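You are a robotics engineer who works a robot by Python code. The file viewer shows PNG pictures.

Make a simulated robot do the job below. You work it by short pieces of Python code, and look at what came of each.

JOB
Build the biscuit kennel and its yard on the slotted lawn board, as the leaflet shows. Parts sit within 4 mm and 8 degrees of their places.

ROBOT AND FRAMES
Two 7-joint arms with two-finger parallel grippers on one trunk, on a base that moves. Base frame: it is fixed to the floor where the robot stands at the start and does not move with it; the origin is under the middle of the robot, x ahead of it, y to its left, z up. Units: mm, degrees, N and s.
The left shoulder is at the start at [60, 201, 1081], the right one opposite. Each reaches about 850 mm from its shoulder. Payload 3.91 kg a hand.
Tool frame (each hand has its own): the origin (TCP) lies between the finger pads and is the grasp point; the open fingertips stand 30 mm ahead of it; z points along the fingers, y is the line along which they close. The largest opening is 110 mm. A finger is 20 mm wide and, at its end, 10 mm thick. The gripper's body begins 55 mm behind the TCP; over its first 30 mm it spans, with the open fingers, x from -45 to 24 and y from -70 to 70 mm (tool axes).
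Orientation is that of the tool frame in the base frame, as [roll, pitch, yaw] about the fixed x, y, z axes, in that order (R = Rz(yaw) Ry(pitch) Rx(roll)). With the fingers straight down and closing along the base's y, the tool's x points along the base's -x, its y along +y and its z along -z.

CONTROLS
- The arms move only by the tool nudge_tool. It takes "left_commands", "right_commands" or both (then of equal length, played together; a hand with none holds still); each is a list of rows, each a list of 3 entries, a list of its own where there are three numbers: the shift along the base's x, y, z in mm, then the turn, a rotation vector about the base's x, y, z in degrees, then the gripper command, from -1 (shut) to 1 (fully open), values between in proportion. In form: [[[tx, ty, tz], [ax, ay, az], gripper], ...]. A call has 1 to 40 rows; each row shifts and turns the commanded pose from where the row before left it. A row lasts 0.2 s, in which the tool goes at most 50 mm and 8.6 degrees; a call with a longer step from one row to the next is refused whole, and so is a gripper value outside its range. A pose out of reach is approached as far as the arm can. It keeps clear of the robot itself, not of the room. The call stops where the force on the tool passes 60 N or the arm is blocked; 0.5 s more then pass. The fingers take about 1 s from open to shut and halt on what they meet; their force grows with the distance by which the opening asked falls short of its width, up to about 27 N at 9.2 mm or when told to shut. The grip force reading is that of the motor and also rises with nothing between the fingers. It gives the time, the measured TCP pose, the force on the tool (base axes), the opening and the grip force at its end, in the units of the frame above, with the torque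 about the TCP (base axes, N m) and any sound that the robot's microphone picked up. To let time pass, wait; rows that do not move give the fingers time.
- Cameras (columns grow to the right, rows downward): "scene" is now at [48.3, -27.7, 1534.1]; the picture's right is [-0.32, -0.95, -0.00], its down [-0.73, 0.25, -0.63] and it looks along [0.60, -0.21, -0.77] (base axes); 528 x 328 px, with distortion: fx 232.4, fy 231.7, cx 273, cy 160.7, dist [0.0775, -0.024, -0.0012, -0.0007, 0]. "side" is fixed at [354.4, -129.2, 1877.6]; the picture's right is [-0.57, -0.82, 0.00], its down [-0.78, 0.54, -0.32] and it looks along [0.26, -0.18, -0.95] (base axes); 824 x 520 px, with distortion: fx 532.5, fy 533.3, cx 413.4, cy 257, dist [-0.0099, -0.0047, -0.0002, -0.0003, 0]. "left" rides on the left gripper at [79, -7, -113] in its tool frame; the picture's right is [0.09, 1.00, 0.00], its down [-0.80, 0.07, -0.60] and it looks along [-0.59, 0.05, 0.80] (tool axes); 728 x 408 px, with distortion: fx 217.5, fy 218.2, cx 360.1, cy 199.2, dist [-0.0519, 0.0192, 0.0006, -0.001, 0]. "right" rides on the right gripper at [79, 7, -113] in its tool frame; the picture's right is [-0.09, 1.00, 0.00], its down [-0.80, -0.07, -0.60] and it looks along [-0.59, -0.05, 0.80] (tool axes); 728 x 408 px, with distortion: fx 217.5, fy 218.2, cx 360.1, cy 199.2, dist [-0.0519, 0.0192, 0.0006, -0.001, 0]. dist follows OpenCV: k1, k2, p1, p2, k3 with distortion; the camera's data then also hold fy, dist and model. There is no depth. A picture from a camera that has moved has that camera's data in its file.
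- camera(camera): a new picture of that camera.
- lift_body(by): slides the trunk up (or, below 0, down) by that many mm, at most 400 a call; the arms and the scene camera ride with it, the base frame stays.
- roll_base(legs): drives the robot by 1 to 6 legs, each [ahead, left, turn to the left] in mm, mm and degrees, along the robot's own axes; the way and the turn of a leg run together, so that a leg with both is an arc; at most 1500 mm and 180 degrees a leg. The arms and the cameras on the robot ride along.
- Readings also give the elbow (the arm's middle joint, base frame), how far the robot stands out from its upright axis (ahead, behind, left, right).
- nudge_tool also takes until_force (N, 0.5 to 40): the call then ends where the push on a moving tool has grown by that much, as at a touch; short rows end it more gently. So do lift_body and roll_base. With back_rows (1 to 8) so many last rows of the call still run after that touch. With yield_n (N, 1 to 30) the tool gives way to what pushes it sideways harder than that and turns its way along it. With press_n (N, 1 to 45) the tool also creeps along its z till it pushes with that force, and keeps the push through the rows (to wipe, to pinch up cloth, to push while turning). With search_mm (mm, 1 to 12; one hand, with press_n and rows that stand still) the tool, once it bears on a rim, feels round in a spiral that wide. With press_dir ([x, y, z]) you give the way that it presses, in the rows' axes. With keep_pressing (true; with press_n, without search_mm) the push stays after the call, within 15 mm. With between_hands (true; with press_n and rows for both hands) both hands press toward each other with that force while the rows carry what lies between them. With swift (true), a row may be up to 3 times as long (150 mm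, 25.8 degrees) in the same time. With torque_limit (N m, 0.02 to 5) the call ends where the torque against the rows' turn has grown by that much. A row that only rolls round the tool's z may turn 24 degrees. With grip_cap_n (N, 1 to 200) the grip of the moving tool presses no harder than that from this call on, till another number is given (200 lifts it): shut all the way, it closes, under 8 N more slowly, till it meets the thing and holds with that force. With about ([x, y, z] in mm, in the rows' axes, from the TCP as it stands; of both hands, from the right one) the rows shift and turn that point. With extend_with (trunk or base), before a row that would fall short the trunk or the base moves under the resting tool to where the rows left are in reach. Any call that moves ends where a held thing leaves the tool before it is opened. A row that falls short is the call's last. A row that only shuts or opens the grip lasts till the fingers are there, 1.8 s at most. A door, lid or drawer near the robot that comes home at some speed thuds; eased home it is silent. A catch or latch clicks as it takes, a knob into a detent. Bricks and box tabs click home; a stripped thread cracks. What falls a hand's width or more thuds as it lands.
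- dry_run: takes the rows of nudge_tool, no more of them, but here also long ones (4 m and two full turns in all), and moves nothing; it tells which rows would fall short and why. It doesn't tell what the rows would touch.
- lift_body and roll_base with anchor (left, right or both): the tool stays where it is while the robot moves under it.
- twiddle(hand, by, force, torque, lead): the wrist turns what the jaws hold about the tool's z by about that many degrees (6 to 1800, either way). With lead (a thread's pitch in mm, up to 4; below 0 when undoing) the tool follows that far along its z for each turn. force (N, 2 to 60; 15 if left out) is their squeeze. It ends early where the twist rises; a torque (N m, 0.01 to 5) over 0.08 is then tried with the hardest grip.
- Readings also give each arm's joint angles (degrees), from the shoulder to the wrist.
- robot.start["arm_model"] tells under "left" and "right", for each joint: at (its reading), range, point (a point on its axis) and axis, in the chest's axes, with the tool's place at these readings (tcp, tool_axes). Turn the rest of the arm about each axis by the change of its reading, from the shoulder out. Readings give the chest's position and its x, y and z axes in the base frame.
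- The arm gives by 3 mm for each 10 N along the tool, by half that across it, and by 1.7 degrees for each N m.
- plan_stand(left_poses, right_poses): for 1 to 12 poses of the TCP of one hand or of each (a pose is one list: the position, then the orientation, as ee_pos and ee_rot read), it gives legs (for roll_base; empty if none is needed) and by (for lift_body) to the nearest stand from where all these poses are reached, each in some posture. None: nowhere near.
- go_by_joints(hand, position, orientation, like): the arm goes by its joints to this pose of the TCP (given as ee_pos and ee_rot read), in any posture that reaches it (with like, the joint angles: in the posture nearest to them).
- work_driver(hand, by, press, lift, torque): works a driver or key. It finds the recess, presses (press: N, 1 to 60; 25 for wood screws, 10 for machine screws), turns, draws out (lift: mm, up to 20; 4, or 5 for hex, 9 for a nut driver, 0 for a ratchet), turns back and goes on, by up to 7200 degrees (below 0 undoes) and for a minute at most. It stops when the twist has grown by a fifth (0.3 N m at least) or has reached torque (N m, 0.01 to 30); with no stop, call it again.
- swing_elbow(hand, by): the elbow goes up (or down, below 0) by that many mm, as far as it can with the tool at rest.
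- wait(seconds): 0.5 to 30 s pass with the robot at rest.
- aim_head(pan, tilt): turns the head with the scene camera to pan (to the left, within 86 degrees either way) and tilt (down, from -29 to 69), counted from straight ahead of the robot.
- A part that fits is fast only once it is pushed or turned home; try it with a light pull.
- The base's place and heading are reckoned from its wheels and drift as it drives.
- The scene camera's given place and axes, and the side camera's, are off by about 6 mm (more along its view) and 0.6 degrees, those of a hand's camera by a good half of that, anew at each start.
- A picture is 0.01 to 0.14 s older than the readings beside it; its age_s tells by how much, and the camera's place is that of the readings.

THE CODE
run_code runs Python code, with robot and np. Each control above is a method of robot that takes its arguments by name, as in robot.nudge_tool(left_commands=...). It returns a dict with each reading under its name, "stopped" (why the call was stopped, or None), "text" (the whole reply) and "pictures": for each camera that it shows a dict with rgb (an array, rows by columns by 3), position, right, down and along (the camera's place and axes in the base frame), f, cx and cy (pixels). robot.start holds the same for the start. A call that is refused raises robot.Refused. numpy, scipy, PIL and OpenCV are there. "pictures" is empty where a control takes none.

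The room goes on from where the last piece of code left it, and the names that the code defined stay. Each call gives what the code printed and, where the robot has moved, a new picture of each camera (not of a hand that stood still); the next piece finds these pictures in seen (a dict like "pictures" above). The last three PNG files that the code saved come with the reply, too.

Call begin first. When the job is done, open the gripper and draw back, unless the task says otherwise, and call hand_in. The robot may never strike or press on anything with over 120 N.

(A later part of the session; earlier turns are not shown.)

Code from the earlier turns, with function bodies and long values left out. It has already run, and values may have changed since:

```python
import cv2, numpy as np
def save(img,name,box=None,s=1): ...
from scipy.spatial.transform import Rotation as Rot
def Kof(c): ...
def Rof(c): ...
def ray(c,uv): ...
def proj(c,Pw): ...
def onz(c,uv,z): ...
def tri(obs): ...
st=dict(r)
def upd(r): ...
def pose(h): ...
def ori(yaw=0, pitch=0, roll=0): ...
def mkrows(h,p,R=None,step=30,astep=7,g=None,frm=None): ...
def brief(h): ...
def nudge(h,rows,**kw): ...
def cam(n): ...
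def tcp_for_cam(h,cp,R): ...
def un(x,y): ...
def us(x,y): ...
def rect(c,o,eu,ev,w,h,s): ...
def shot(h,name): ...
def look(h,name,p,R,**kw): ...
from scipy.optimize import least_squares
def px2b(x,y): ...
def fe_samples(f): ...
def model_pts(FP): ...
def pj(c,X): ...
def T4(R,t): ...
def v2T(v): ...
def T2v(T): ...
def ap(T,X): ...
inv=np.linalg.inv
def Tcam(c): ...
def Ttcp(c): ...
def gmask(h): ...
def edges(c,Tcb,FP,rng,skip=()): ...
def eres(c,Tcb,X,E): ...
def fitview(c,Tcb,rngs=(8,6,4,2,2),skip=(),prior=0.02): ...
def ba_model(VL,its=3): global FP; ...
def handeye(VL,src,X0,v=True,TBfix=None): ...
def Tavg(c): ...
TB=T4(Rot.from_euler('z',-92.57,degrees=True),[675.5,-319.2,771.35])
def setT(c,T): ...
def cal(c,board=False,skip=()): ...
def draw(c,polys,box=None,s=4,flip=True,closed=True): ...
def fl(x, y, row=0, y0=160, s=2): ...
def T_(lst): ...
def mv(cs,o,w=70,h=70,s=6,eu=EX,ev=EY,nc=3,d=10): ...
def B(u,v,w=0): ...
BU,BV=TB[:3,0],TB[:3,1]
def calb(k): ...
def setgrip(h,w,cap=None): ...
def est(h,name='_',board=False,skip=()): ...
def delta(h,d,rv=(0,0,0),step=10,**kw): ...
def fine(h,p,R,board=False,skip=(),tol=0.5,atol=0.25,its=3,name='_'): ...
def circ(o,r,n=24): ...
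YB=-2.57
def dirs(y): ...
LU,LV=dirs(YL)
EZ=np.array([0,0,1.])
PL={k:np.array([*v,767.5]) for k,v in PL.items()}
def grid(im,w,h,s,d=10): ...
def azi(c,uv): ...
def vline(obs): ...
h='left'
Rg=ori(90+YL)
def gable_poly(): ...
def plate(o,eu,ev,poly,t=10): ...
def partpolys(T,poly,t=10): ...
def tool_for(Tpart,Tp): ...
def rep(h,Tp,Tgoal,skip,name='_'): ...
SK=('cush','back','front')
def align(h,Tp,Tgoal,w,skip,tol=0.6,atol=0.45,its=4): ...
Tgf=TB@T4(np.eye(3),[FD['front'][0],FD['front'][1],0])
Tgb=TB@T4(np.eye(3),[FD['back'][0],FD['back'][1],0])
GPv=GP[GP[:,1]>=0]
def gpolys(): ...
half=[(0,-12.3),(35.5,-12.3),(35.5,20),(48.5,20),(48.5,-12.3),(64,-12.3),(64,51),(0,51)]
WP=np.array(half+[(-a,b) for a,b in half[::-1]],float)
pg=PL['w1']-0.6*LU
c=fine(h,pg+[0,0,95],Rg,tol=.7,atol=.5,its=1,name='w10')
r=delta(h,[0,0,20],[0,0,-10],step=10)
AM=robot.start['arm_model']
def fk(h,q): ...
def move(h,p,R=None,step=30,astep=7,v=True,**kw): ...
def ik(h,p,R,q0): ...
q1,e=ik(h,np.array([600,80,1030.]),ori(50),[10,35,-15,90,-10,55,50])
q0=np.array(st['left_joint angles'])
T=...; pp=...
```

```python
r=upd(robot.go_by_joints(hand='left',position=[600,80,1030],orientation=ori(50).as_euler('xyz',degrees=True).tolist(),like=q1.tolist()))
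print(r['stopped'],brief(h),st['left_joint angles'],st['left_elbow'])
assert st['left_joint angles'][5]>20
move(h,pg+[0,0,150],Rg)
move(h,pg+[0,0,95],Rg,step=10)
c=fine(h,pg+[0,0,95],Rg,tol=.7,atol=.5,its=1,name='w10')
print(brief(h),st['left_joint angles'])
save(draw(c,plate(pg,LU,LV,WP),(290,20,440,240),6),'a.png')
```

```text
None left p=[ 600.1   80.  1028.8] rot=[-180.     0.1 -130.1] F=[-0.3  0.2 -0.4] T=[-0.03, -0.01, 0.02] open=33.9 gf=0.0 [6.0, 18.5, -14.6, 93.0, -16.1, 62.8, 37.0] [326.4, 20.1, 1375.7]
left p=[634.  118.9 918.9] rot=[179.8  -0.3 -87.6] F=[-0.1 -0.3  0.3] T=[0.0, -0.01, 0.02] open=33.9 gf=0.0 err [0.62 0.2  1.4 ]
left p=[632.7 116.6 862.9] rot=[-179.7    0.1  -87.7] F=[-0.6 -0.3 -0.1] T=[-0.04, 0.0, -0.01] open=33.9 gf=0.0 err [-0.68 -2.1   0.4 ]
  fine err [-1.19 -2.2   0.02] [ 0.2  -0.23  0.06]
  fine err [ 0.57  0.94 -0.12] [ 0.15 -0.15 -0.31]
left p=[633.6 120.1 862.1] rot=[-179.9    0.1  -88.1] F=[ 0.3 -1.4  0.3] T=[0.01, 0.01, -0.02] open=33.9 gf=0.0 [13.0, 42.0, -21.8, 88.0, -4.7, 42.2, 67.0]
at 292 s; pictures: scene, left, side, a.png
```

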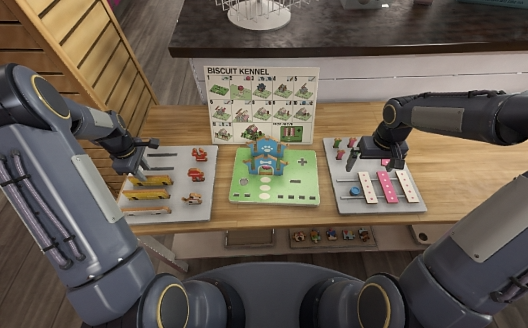

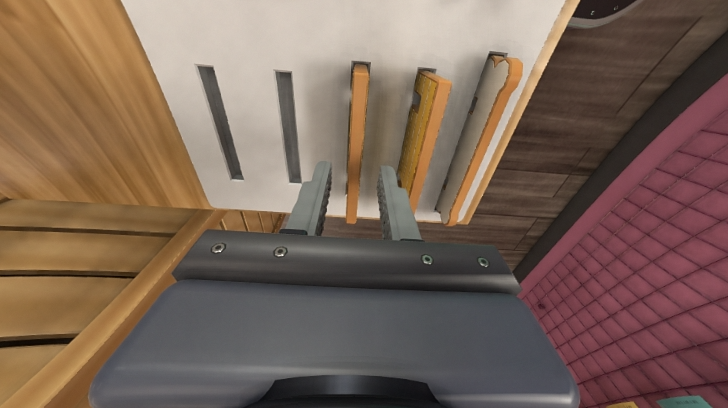

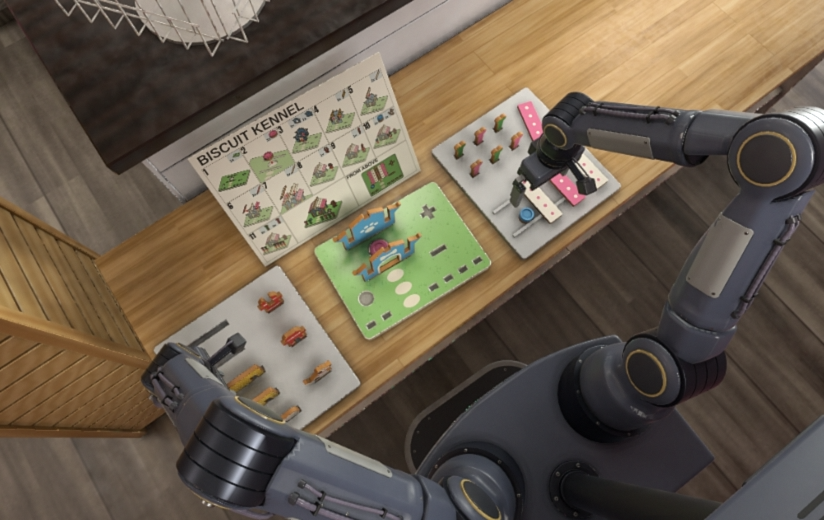

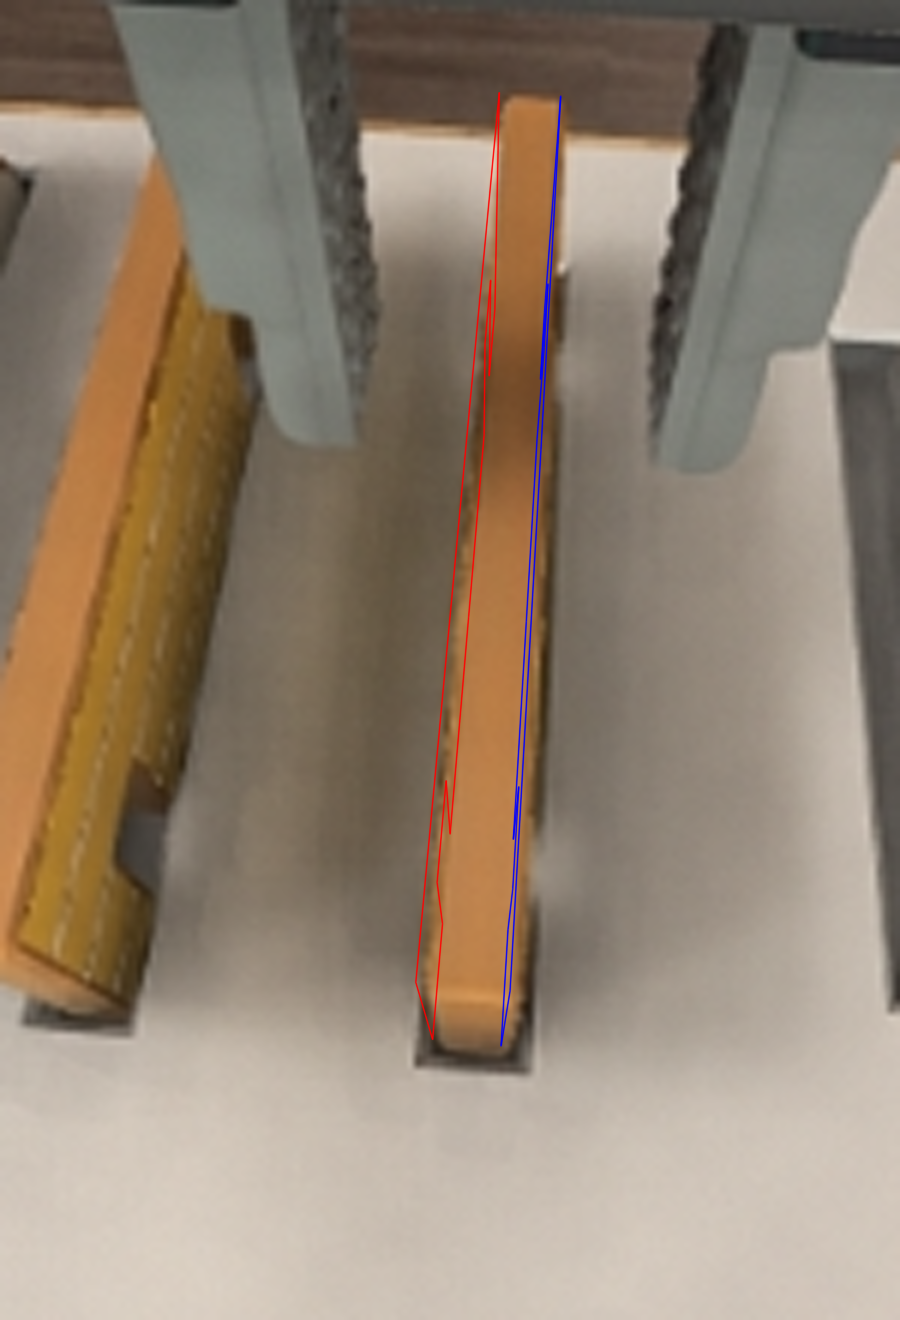

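```python
r=delta(h,[0.5,-0.6,-32],step=4,until_force=5);print(brief(h))
setgrip(h,0,cap=18);c=est(h,'w1grip');print(brief(h),c['Tt'][:3,3]-pg)
TG=c['Tt'].copy()
r=delta(h,[0,0,25],step=3,until_force=8);print(brief(h))
r=delta(h,[0,0,15],step=5);c=est(h,'w1up');print(brief(h))
Tp2=inv(TG)@T4(np.c_[LU,LV,EZ],pg);print(Tp2)
Tp=T4(np.diag([1.,-1,-1]),[Tp2[0,3],0,Tp2[2,3]])
save(draw(c,partpolys(c['Tt']@Tp,WP),(330,30,400,240),6),'a.png')
```

```text
left p=[634.7 118.8 829.6] rot=[-179.9    0.1  -88.1] F=[-0.4  0.1  0.3] T=[0.0, 0.0, 0.0] open=33.9 gf=0.1
left p=[635.2 118.8 829.4] rot=[179.8   0.  -88.2] F=[-0.2 -0.4 -0.4] T=[0.0, 0.01, 0.02] open=9.1 gf=16.1 [ 1.66  0.34 61.99]
left p=[635.  119.9 855.1] rot=[179.8   0.  -88.2] F=[ 0.4 -0.2 -1. ] T=[0.03, -0.03, 0.02] open=9.1 gf=16.2
left p=[635.4 119.2 870.5] rot=[179.8   0.  -88.2] F=[-0.4  0.6 -0.8] T=[0.0, -0.03, 0.04] open=9.1 gf=16.9
[[ 1.   -0.01 -0.    0.35]
 [-0.01 -1.    0.    1.49]
 [-0.   -0.   -1.   62.  ]
 [ 0.    0.    0.    1.  ]]
at 300 s; pictures: scene, left, side, a.png
```

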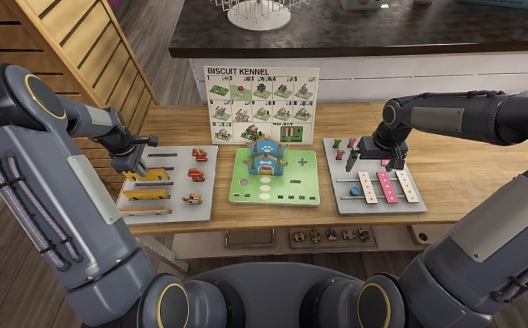

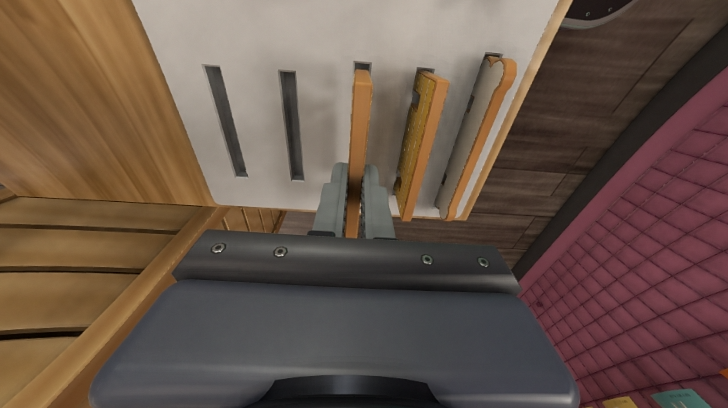

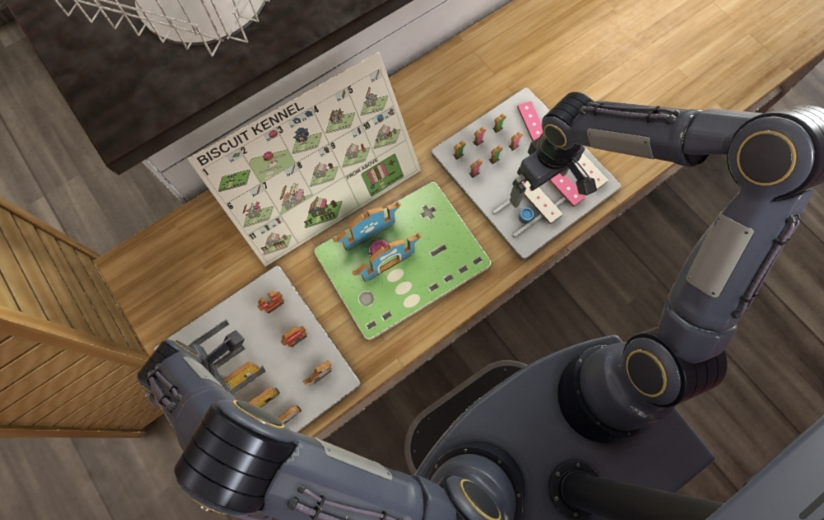

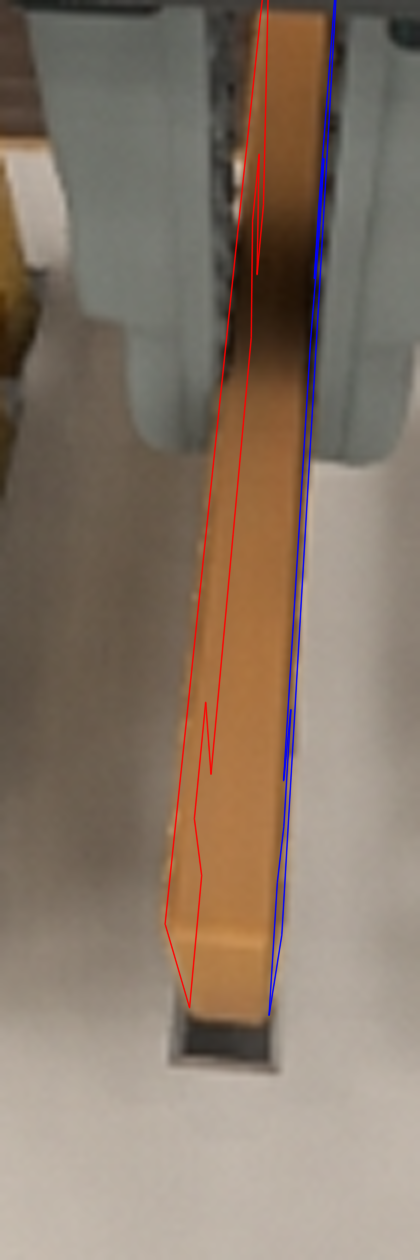

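```python
UC,VC=-35.4,40.42
RW=np.c_[[0,-1,0],[1,0,0],[0,0,1.]]
move(h,[630,110,940],Rg,step=15)
Tgoal=TB@T4(RW,[UC-44,VC,12.3])
pt,Rt=tool_for(Tgoal,Tp)
move(h,[660,-60,985],Rt,step=20,astep=5)
move(h,[pt[0],pt[1],985],Rt,step=20)
move(h,pt+[0,0,100],Rt,step=10)
print(st['left_joint angles'])
Ro=ori(90+YB,30);po=tcp_for_cam('right',[705,-545,935],Ro);print(po)
print(robot.dry_run(right_commands=mkrows('right',po,Ro))['text'])
move('right',po,Ro);print(st['right_joint angles'])
c,e=align(h,Tp,Tgoal,80,SK,its=2)
cr=est('right','obs',True,SK)
Tpart=c['Tt']@Tp
save(draw(c,partpolys(Tpart,WP)+partpolys(Tgf,GPv)[:1]+partpolys(Tgb,GPv)[:1],(300,30,430,240),6),'a.png')
save(mv([cr],ap(Tpart,[0,5,10]),160,100,8,BV,EZ,nc=1),'b.png')
```

```text
left p=[628.2 111.4 940.3] rot=[180.    0.  -87.7] F=[-0.5 -0.1 -1.5] T=[-0.01, 0.0, 0.01] open=9.1 gf=16.1 err [-1.8  1.4  0.3]
left p=[662.1 -59.9 984.2] rot=[-179.8   -0.2  177.9] F=[ 0.  -0.1 -0.5] T=[-0.01, 0.01, -0.04] open=9.1 gf=15.5 err [ 2.1  0.1 -0.8]
left p=[ 720.7 -242.1  986.8] rot=[-179.8    0.1  177.2] F=[ 0.3  0.  -0.2] T=[0.01, -0.04, 0.01] open=9.1 gf=16.2 err [ 0.91 -0.39  1.8 ]
left p=[ 718.7 -242.4  945.3] rot=[179.6   0.  177.4] F=[ 0.   1.2 -0.3] T=[0.0, -0.01, 0.0] open=9.1 gf=16.2 err [-1.09 -0.69 -0.35]
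[-15.6, 52.9, 2.6, 73.4, -24.6, 62.2, 28.1]
[ 717.59 -420.52  876.64]
every row is in reach
right p=[ 718.1 -419.3  875.8] rot=[-179.8   30.5  -92.4] F=[ 0.5 -0.5 -0.4] T=[0.02, 0.04, 0.0] open=110.1 gf=0.0 err [ 0.51  1.22 -0.84]
[26.0, 60.5, 39.0, 81.5, -31.1, 48.3, -70.7]
pnp n 172 e 0.08 shift [-0.65 -0.67  0.71] [ 0.05  0.04 -0.13]
part err (rot,uvw) [ -0.47   0.06  -0.2    0.96   0.02 100.08] left p=[ 720.3 -241.2  944.8] rot=[179.6   0.1 177.4] F=[-0.3 -0.1 -0.3] T=[0.0, 0.0, -0.01] open=9.1 gf=15.8
pnp n 170 e 0.09 shift [-1.07 -0.33  1.21] [-0.02 -0.04 -0.07]
part err (rot,uvw) [ 0.05  0.05 -0.21  0.66 -0.68 81.73] left p=[ 720.  -241.   925.9] rot=[-180.     0.   177.3] F=[ 0.2 -0.7 -0.6] T=[0.0, -0.02, -0.01] open=9.1 gf=16.1
pnp n 169 e 0.09 shift [ 0.35 -0.19  0.14] [ 0.01 -0.04 -0.07]
part err (rot,uvw) [ 0.06 -0.01  0.27 -0.39 -0.   80.13] left p=[ 719.8 -241.4  925.8] rot=[-179.9    0.   177.8] F=[ 0.   0.2 -1.2] T=[0.01, 0.0, 0.0] open=9.1 gf=16.2
pnp n 215 e 0.17 shift [-0.17 -0.58  0.65] [ 0.09  0.09 -0.01]
at 318 s; pictures: scene, right, left, side, a.png, b.png
```

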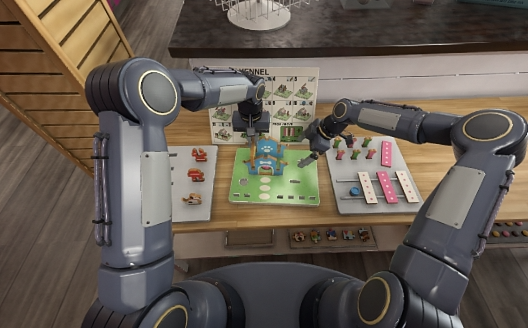

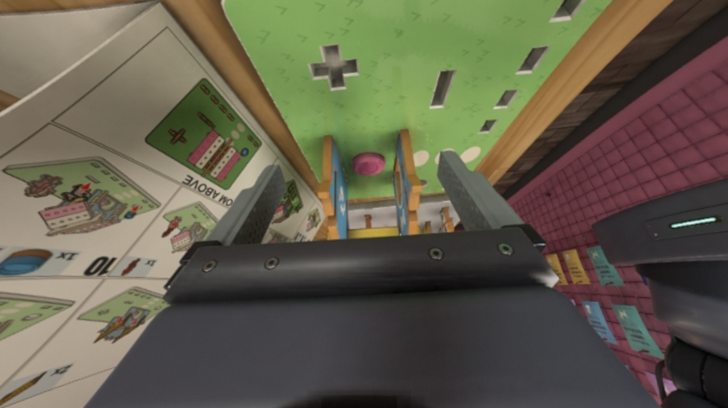

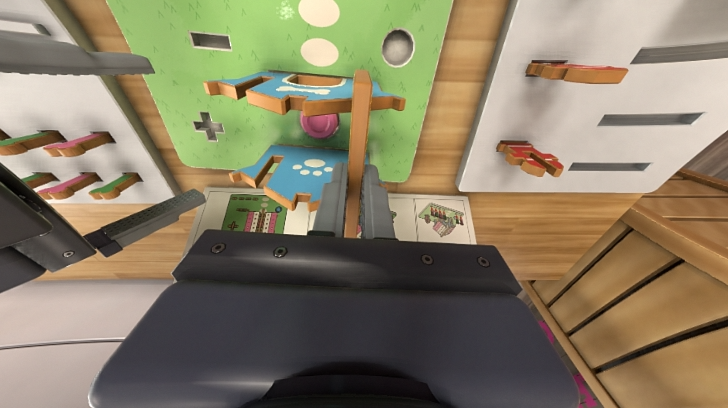

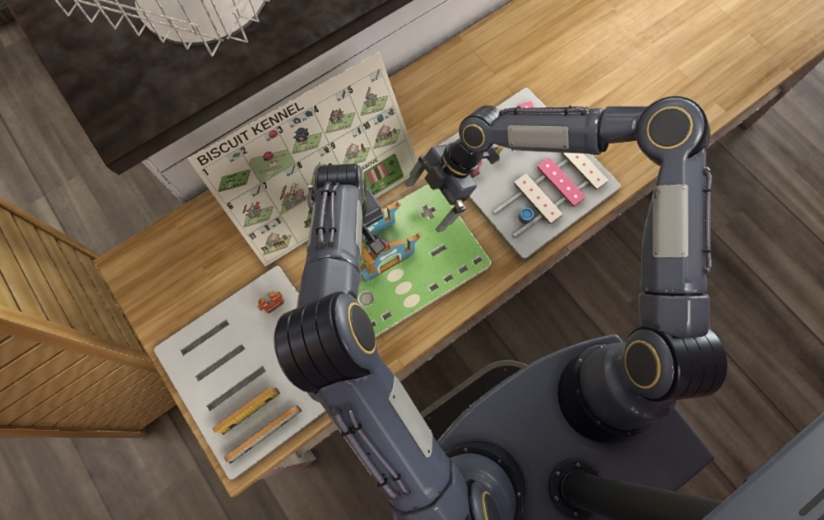

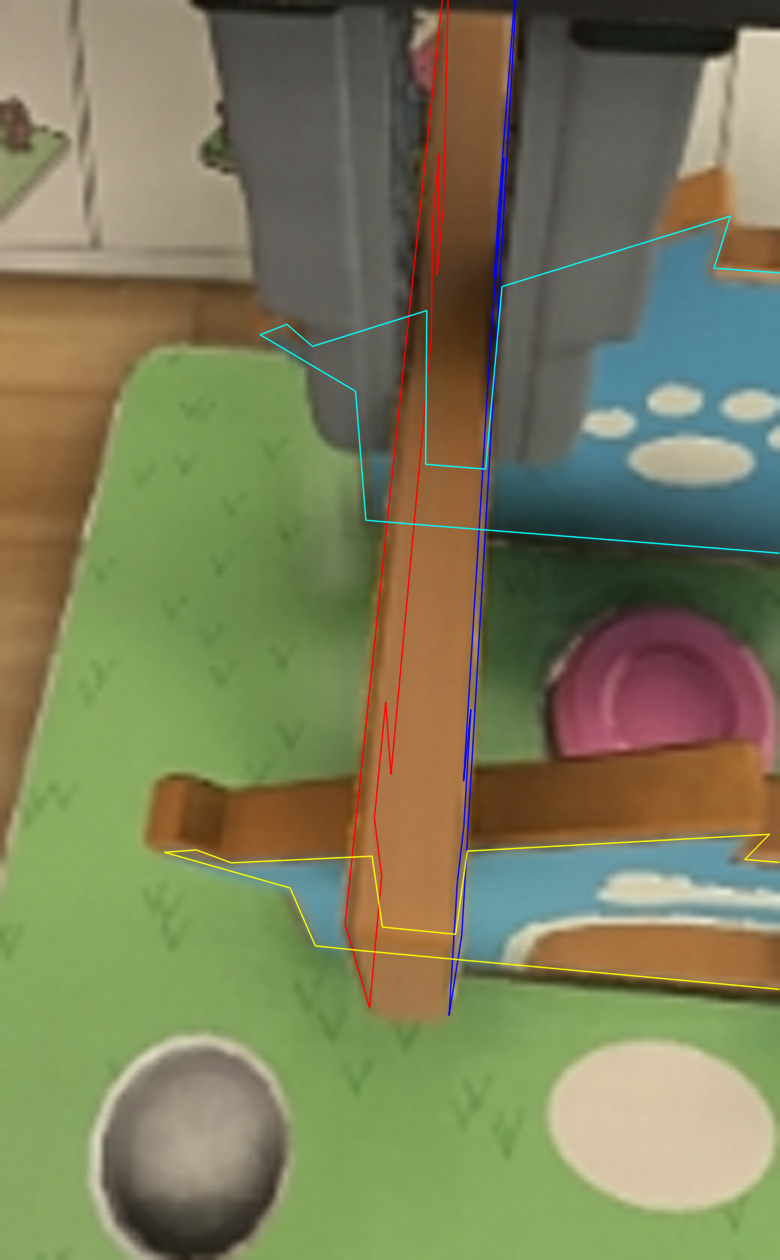

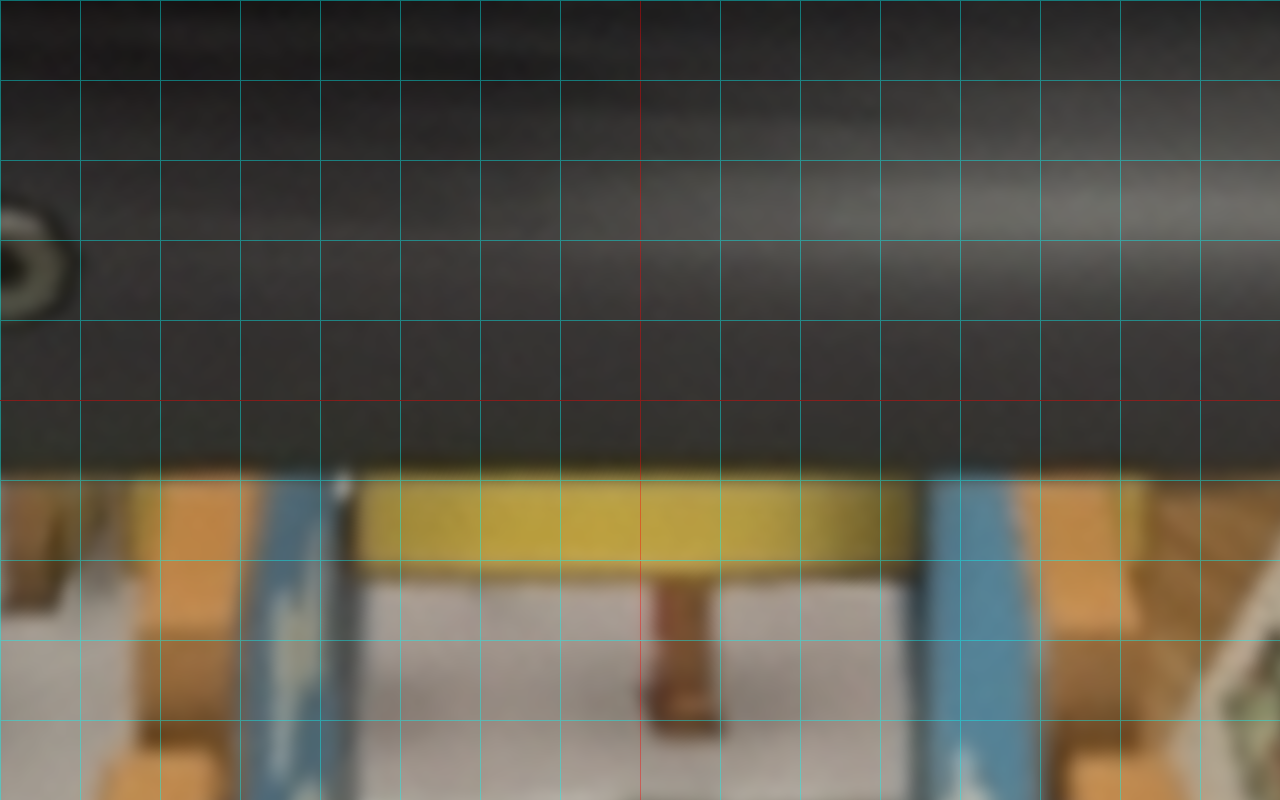

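```python
c,e=align(h,Tp,Tgoal,67,SK,its=3,tol=.5)
r=delta(h,[0,0,37-e[5]],step=2,until_force=3)
c,e=rep(h,Tp,Tgoal,SK)
cr=est('right','obs',True,SK)
Tpart=c['Tt']@Tp
save(draw(cr,partpolys(Tpart,WP)[1:],s=7),'b.png')
```

```text
pnp n 169 e 0.1 shift [ 0.3  -0.22  0.22] [ 0.04 -0.05 -0.07]
part err (rot,uvw) [ 0.03  0.    0.28 -0.36 -0.   80.22] left p=[ 719.8 -241.4  925.8] rot=[-179.9    0.   177.8] F=[ 1.4 -0.5 -0.7] T=[0.02, 0.02, 0.04] open=9.1 gf=16.9
pnp n 168 e 0.09 shift [-0.42 -0.44 -0.09] [-0.01  0.13 -0.05]
part err (rot,uvw) [ 0.02 -0.17 -0.23  0.03 -0.45 67.96] left p=[ 720.9 -240.8  913.5] rot=[-180.     0.   177.3] F=[-0.2 -0.8 -0.8] T=[0.0, 0.0, -0.02] open=9.1 gf=16.6
pnp n 166 e 0.1 shift [ 1.1   0.32 -0.16] [-0.    0.12 -0.03]
part err (rot,uvw) [-0.01 -0.18 -0.16  0.46  0.41 37.28] left p=[ 719.2 -242.3  883.5] rot=[-180.     0.   177.3] F=[-0.1  0.8 -1.1] T=[0.04, 0.01, 0.0] open=9.1 gf=16.5
pnp n 214 e 0.17 shift [-0.34 -0.68  0.8 ] [ 0.13  0.01 -0.05]
at 325 s; pictures: scene, left, side, b.png
```

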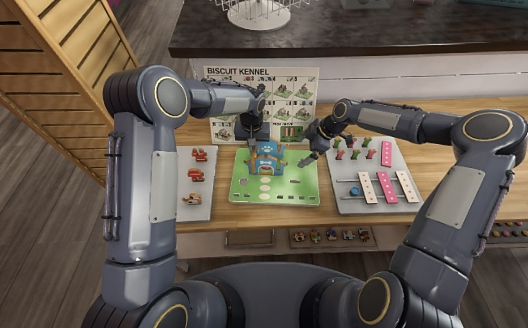

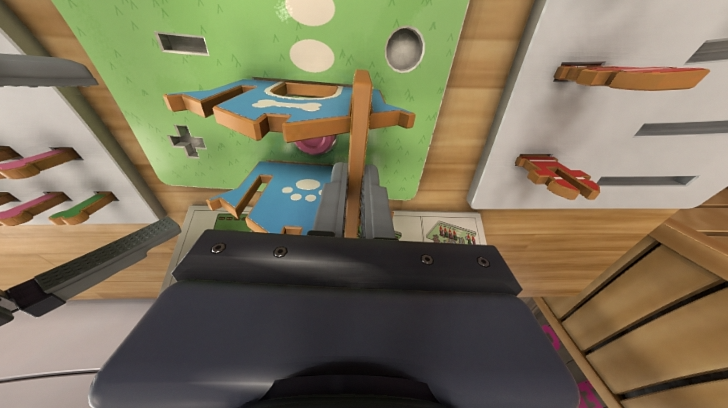

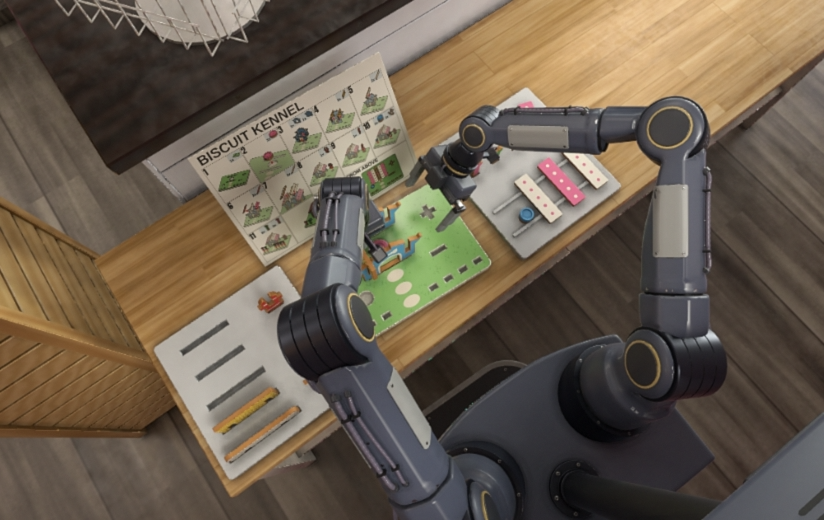

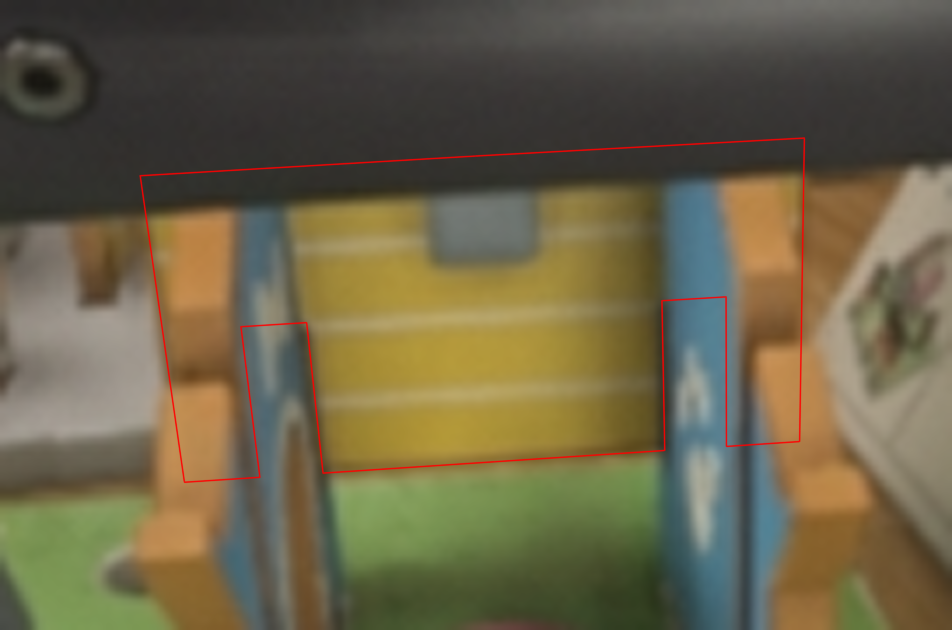

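```python
r=delta(h,[0.3,0.2,-e[5]-2],step=2,until_force=3.5)
c,e=rep(h,Tp,Tgoal,SK)
cr=est('right','obs',True,SK)
save(draw(cr,partpolys(Tgoal,WP)[1:],s=7),'b.png')
```

```text
STOPPED: stopped in row 20 (left hand): the force on the tool changed by as much as was asked; the commanded pose now lies on the row's line, as far along as the tool got
pnp n 161 e 0.12 shift [ 0.55 -0.72  0.19] [-0.04  0.16 -0.06]
part err (rot,uvw) [ 0.02 -0.18 -0.18  0.08  0.39  1.84] left p=[ 719.6 -242.3  847.1] rot=[-180.     0.   177.3] F=[ 0.1  3.1 -0.1] T=[0.09, -0.02, 0.01] open=9.1 gf=16.1
pnp n 214 e 0.18 shift [-0.31 -0.68  0.71] [ 0.12  0.02 -0.04]
at 331 s; pictures: scene, left, side, b.png
```

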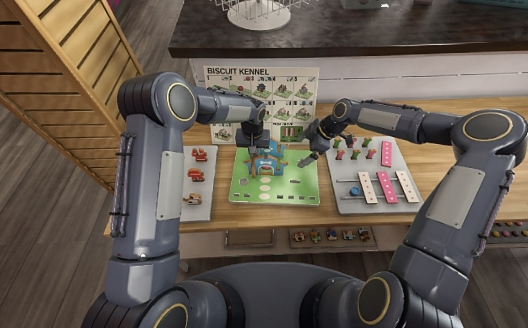

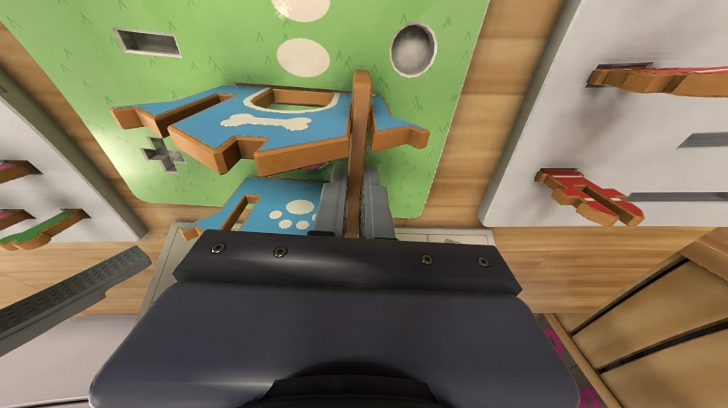

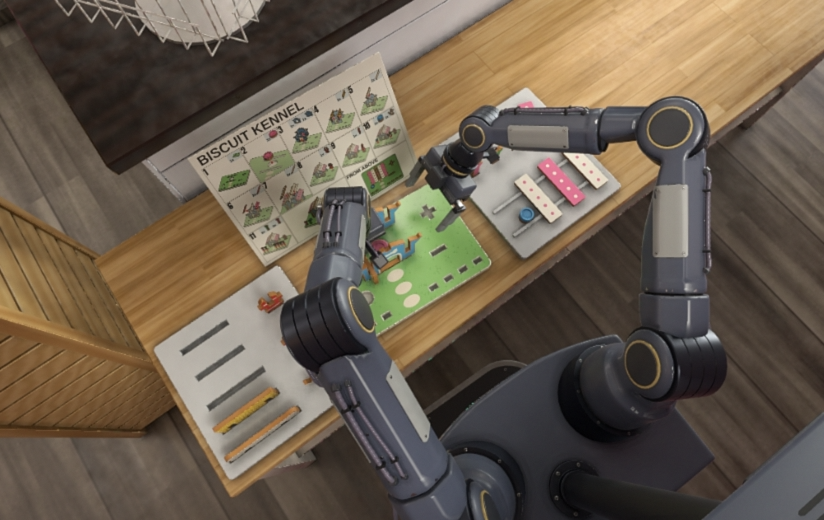

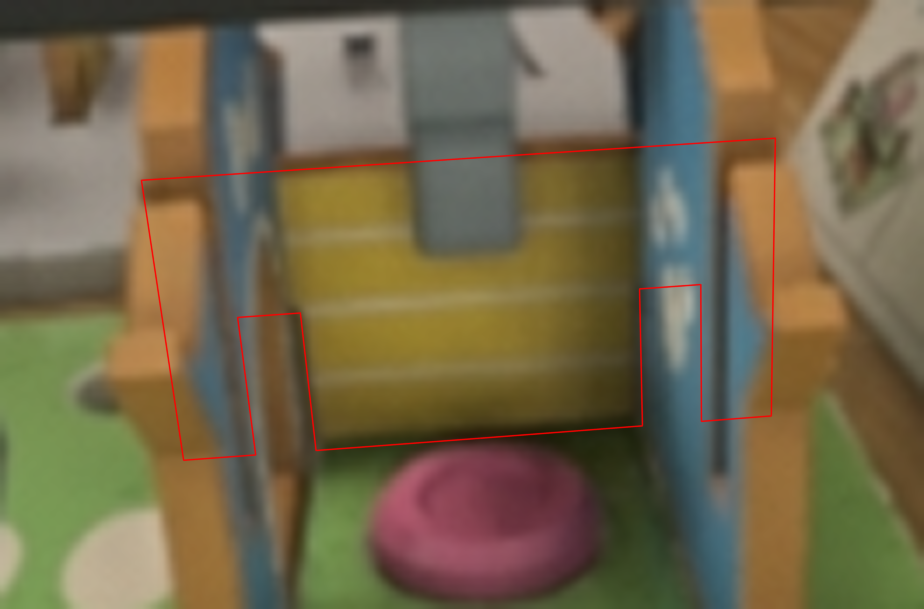

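```python
setgrip(h,34);delta(h,[0,0,110],step=10)
c=est(h,'w1done',True,SK);cr=est('right','obs',True,SK)
TW1=Tgoal.copy()
save(draw(cr,partpolys(Tgoal,WP)[1:],s=7),'b.png')
move(h,[650,-60,960],ori(30))
pg=PL['w2']-0.4*LU+0.8*LV
move(h,pg+[0,0,150],Rg)
move(h,pg+[0,0,95],Rg,step=10)
c=fine(h,pg+[0,0,95],Rg,tol=.7,atol=.5,its=1,name='w20')
print(brief(h),st['left_joint angles'])
save(draw(c,plate(pg,LU,LV,WP),(290,20,440,240),6),'a.png')
```

```text
pnp n 174 e 0.1 shift [-0.45  0.14  0.53] [ 0.08  0.06 -0.04]
pnp n 213 e 0.2 shift [-0.22 -0.51  0.7 ] [0.09 0.06 0.  ]
left p=[651.8 -59.6 961.1] rot=[-179.9   -0.1 -149.8] F=[ 0.4  0.6 -0.5] T=[0.0, 0.0, 0.02] open=34.2 gf=0.0 err [1.8 0.4 1.1]
left p=[576.7 118.2 916.7] rot=[179.9   0.1 -87.6] F=[ 0.  -0.1 -0.1] T=[0.0, 0.03, -0.03] open=34.2 gf=0.1 err [-2.48  1.67 -0.8 ]
left p=[579.9 115.9 862.7] rot=[179.9   0.2 -87.7] F=[ 0.5 -0.2  0.5] T=[-0.03, 0.01, 0.01] open=34.2 gf=0.1 err [ 0.72 -0.63  0.2 ]
  fine err [ 0.48 -0.42  1.15] [0.12 0.07 0.05]
  fine err [0.57 0.19 1.  ] [ 0.06 -0.43 -0.51]
left p=[580.  116.9 863.5] rot=[-179.6    0.   -88.3] F=[ 0.2 -0.1 -0.3] T=[-0.02, -0.03, 0.0] open=34.2 gf=0.0 [13.9, 35.8, -22.7, 99.9, -6.5, 35.5, 65.4]
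at 343 s; pictures: scene, left, side, b.png, a.png
```

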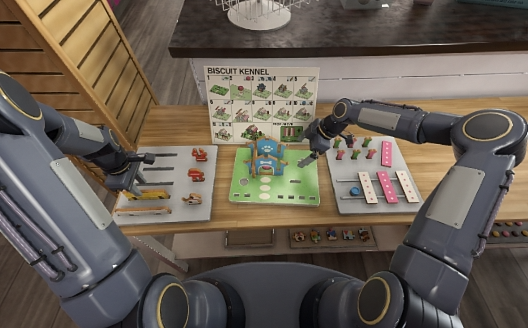

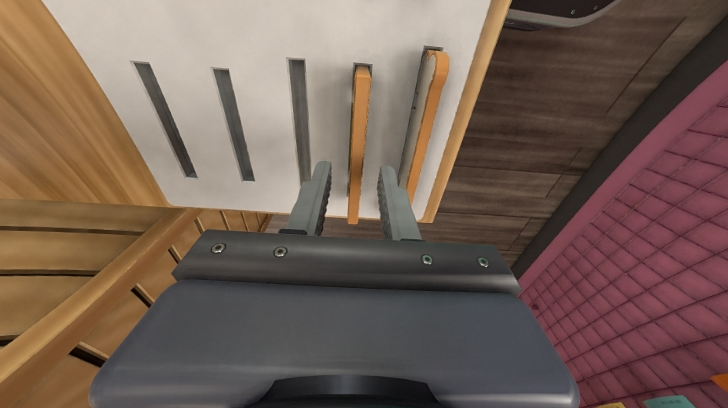

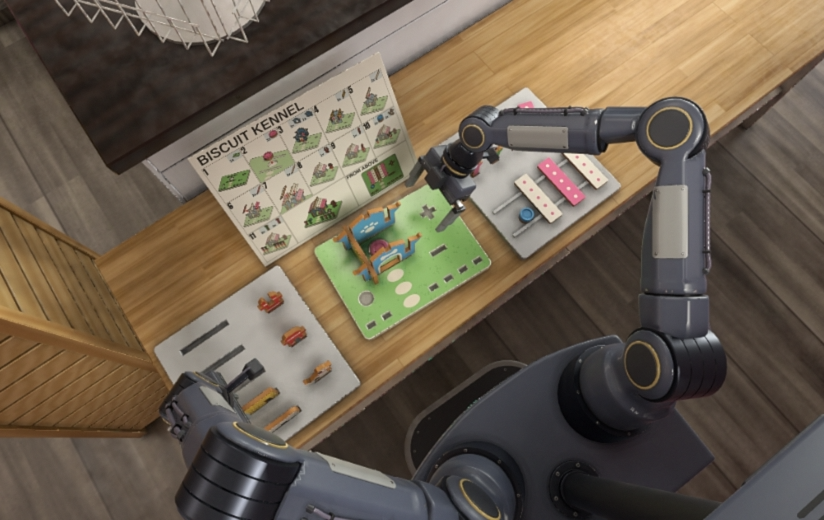

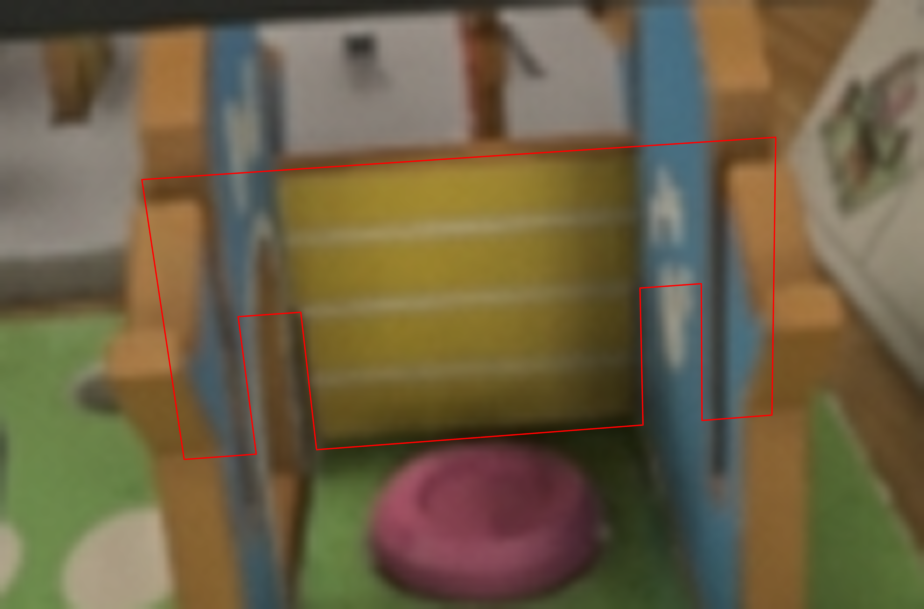

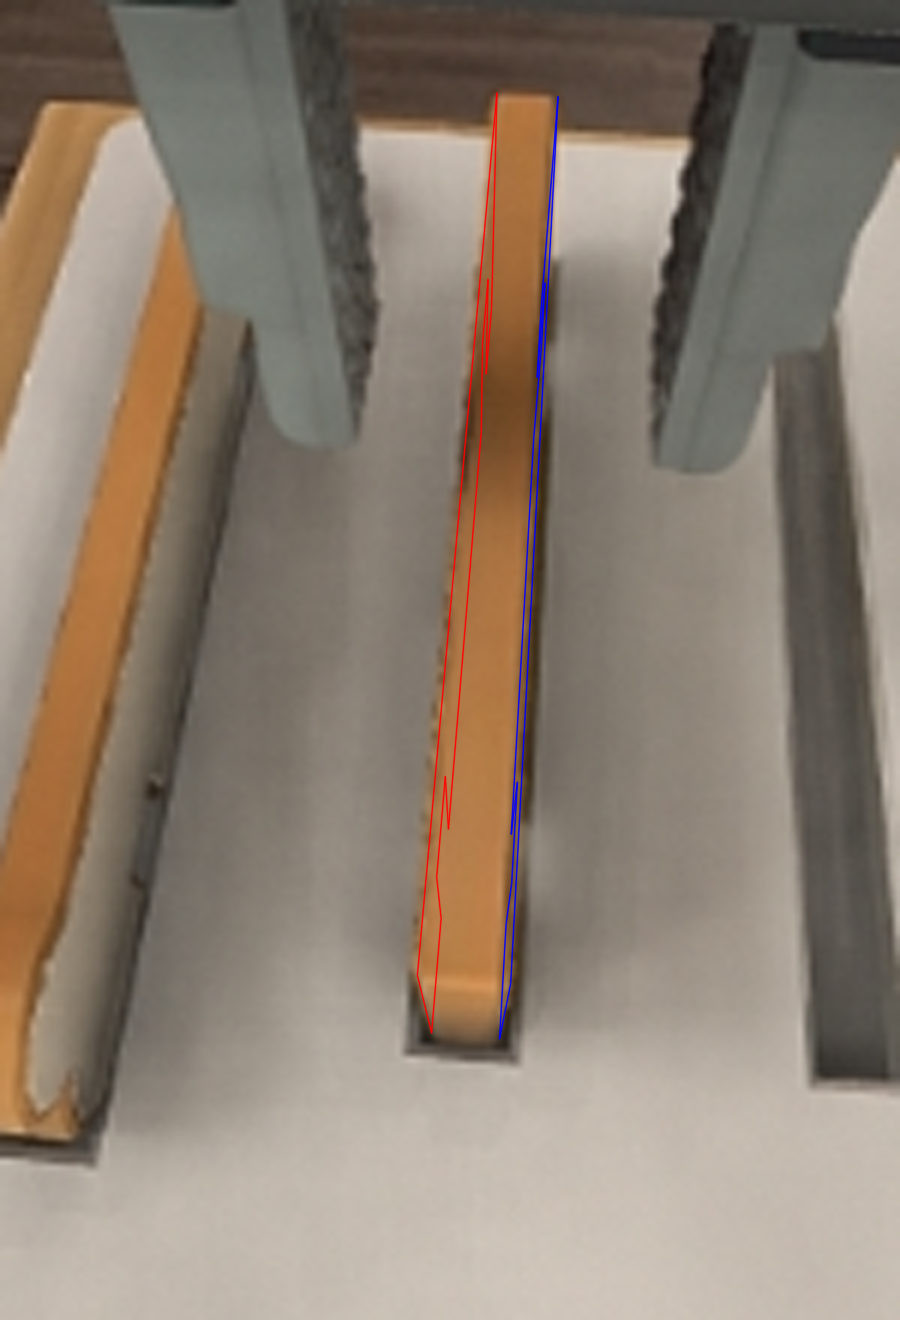

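```python
r=delta(h,[-0.7,-0.2,-33],[0,0.3,0.3],step=4,until_force=5);print(brief(h))
setgrip(h,0,cap=18);c=est(h,'w2grip');print(brief(h),c['Tt'][:3,3]-pg)
TG=c['Tt'].copy()
r=delta(h,[0,0,25],step=3,until_force=8);print(brief(h))
r=delta(h,[0,0,15],step=5);c=est(h,'w2up');print(brief(h))
Tp2=inv(TG)@T4(np.c_[LU,LV,EZ],pg);print(Tp2)
Tp=T4(np.diag([1.,-1,-1]),[Tp2[0,3],0,Tp2[2,3]])
Ro=ori(90+YB,36);move('right',tcp_for_cam('right',[703,-600,925],Ro),Ro);print(st['right_joint angles'])
move(h,[590,110,940],Rg,step=15)
Tgoal=TB@T4(RW,[UC+44.2,VC,12.3])
pt,Rt=tool_for(Tgoal,Tp)
move(h,[660,-60,990],Rt,step=20,astep=5)
move(h,[pt[0],pt[1],990],Rt,step=20)
move(h,pt+[0,0,100],Rt,step=10)
print(st['left_joint angles'])
c,e=align(h,Tp,Tgoal,80,SK,its=2)
cr=est('right','obs',True,SK)
Tpart=c['Tt']@Tp
save(draw(c,partpolys(Tpart,WP)+partpolys(Tgf,GPv)[:1]+partpolys(Tgb,GPv)[:1],(300,30,430,240),6),'a.png')
save(mv([cr],ap(Tpart,[0,5,10]),160,100,8,BV,EZ,nc=1),'b.png')
```

```text
left p=[578.5 115.2 827.5] rot=[179.8   0.  -87.6] F=[-1.1  0.3 -0.5] T=[0.01, -0.01, -0.01] open=34.2 gf=0.1
left p=[579.7 116.1 829.1] rot=[179.8  -0.1 -87.7] F=[-0.6  0.1  3.8] T=[0.04, 0.0, -0.01] open=9.6 gf=17.3 [ 0.02 -0.59 61.79]
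left p=[579.4 117.8 853.1] rot=[179.7  -0.1 -87.7] F=[-0.5  1.2 -0.9] T=[-0.02, -0.02, -0.01] open=9.6 gf=17.3
left p=[579.5 117.8 868.6] rot=[179.7  -0.1 -87.7] F=[-0.4  0.9 -0.6] T=[-0.01, -0.01, 0.0] open=9.6 gf=17.5
[[ 1.    0.    0.   -0.71]
 [ 0.   -1.    0.   -0.17]
 [ 0.   -0.   -1.   61.78]
 [ 0.    0.    0.    1.  ]]
right p=[ 714.  -471.6  879.9] rot=[179.9  35.9 -92.5] F=[ 0.1 -0.2  0.4] T=[0.0, 0.01, 0.0] open=110.1 gf=0.1 err [-1.84 -1.49 -0.12]
[35.8, 60.7, 43.7, 80.1, -27.1, 52.6, -80.8]
left p=[588.5 108.1 940.2] rot=[-179.7   -0.1  -87.8] F=[-0.4 -0.3  0.2] T=[-0.02, -0.05, 0.04] open=9.6 gf=17.1 err [-1.5 -1.9  0.2]
left p=[662.5 -58.  989.2] rot=[179.7   0.  177.5] F=[ 0.8  0.3 -0.7] T=[0.0, -0.01, 0.02] open=9.6 gf=17.1 err [ 2.5  2.  -0.8]
left p=[ 713.8 -330.1  990.6] rot=[-180.    -0.1  177.1] F=[ 0.3  0.  -1.6] T=[0.0, -0.01, 0.01] open=9.6 gf=17.0 err [-0.97 -0.33  0.6 ]
left p=[ 714.6 -329.1  946. ] rot=[180.    0.4 177.7] F=[-0.2  0.2 -1. ] T=[-0.02, 0.01, -0.02] open=9.6 gf=17.2 err [-0.17  0.67  0.57]
[-24.7, 59.5, 1.7, 66.0, -21.8, 64.7, 34.7]
pnp n 182 e 0.09 shift [-0.12 -0.34 -0.38] [ 0.04  0.09 -0.01]
part err (rot,uvw) [ -0.07   0.29   0.28   0.3   -0.4  100.5 ] left p=[ 714.7 -329.   946.1] rot=[180.    0.4 177.7] F=[ 0.2  0.8 -1.6] T=[0.01, -0.02, -0.02] open=9.6 gf=17.3
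pnp n 182 e 0.09 shift [-0.13 -0.32  0.13] [ 0.03  0.09 -0.08]
part err (rot,uvw) [ 0.35 -0.08 -0.01  0.32  0.53 82.45] left p=[ 714.5 -329.4  927.1] rot=[-179.6    0.   177.5] F=[-0.1 -0.3 -0.5] T=[0.0, -0.03, 0.02] open=9.6 gf=16.9
pnp n 182 e 0.1 shift [-0.    0.21 -0.52] [ 0.07  0.09 -0.12]
part err (rot,uvw) [-0.18 -0.17 -0.01  0.29  0.08 80.38] left p=[ 715.1 -330.4  926.6] rot=[179.9  -0.1 177.5] F=[-0.5  0.5 -0.6] T=[-0.03, 0.0, 0.0] open=9.6 gf=17.4
pnp n 223 e 0.18 shift [ 0.49 -0.8  -0.16] [ 0.21  0.01 -0.01]
at 368 s; pictures: scene, right, left, side, a.png, b.png
```

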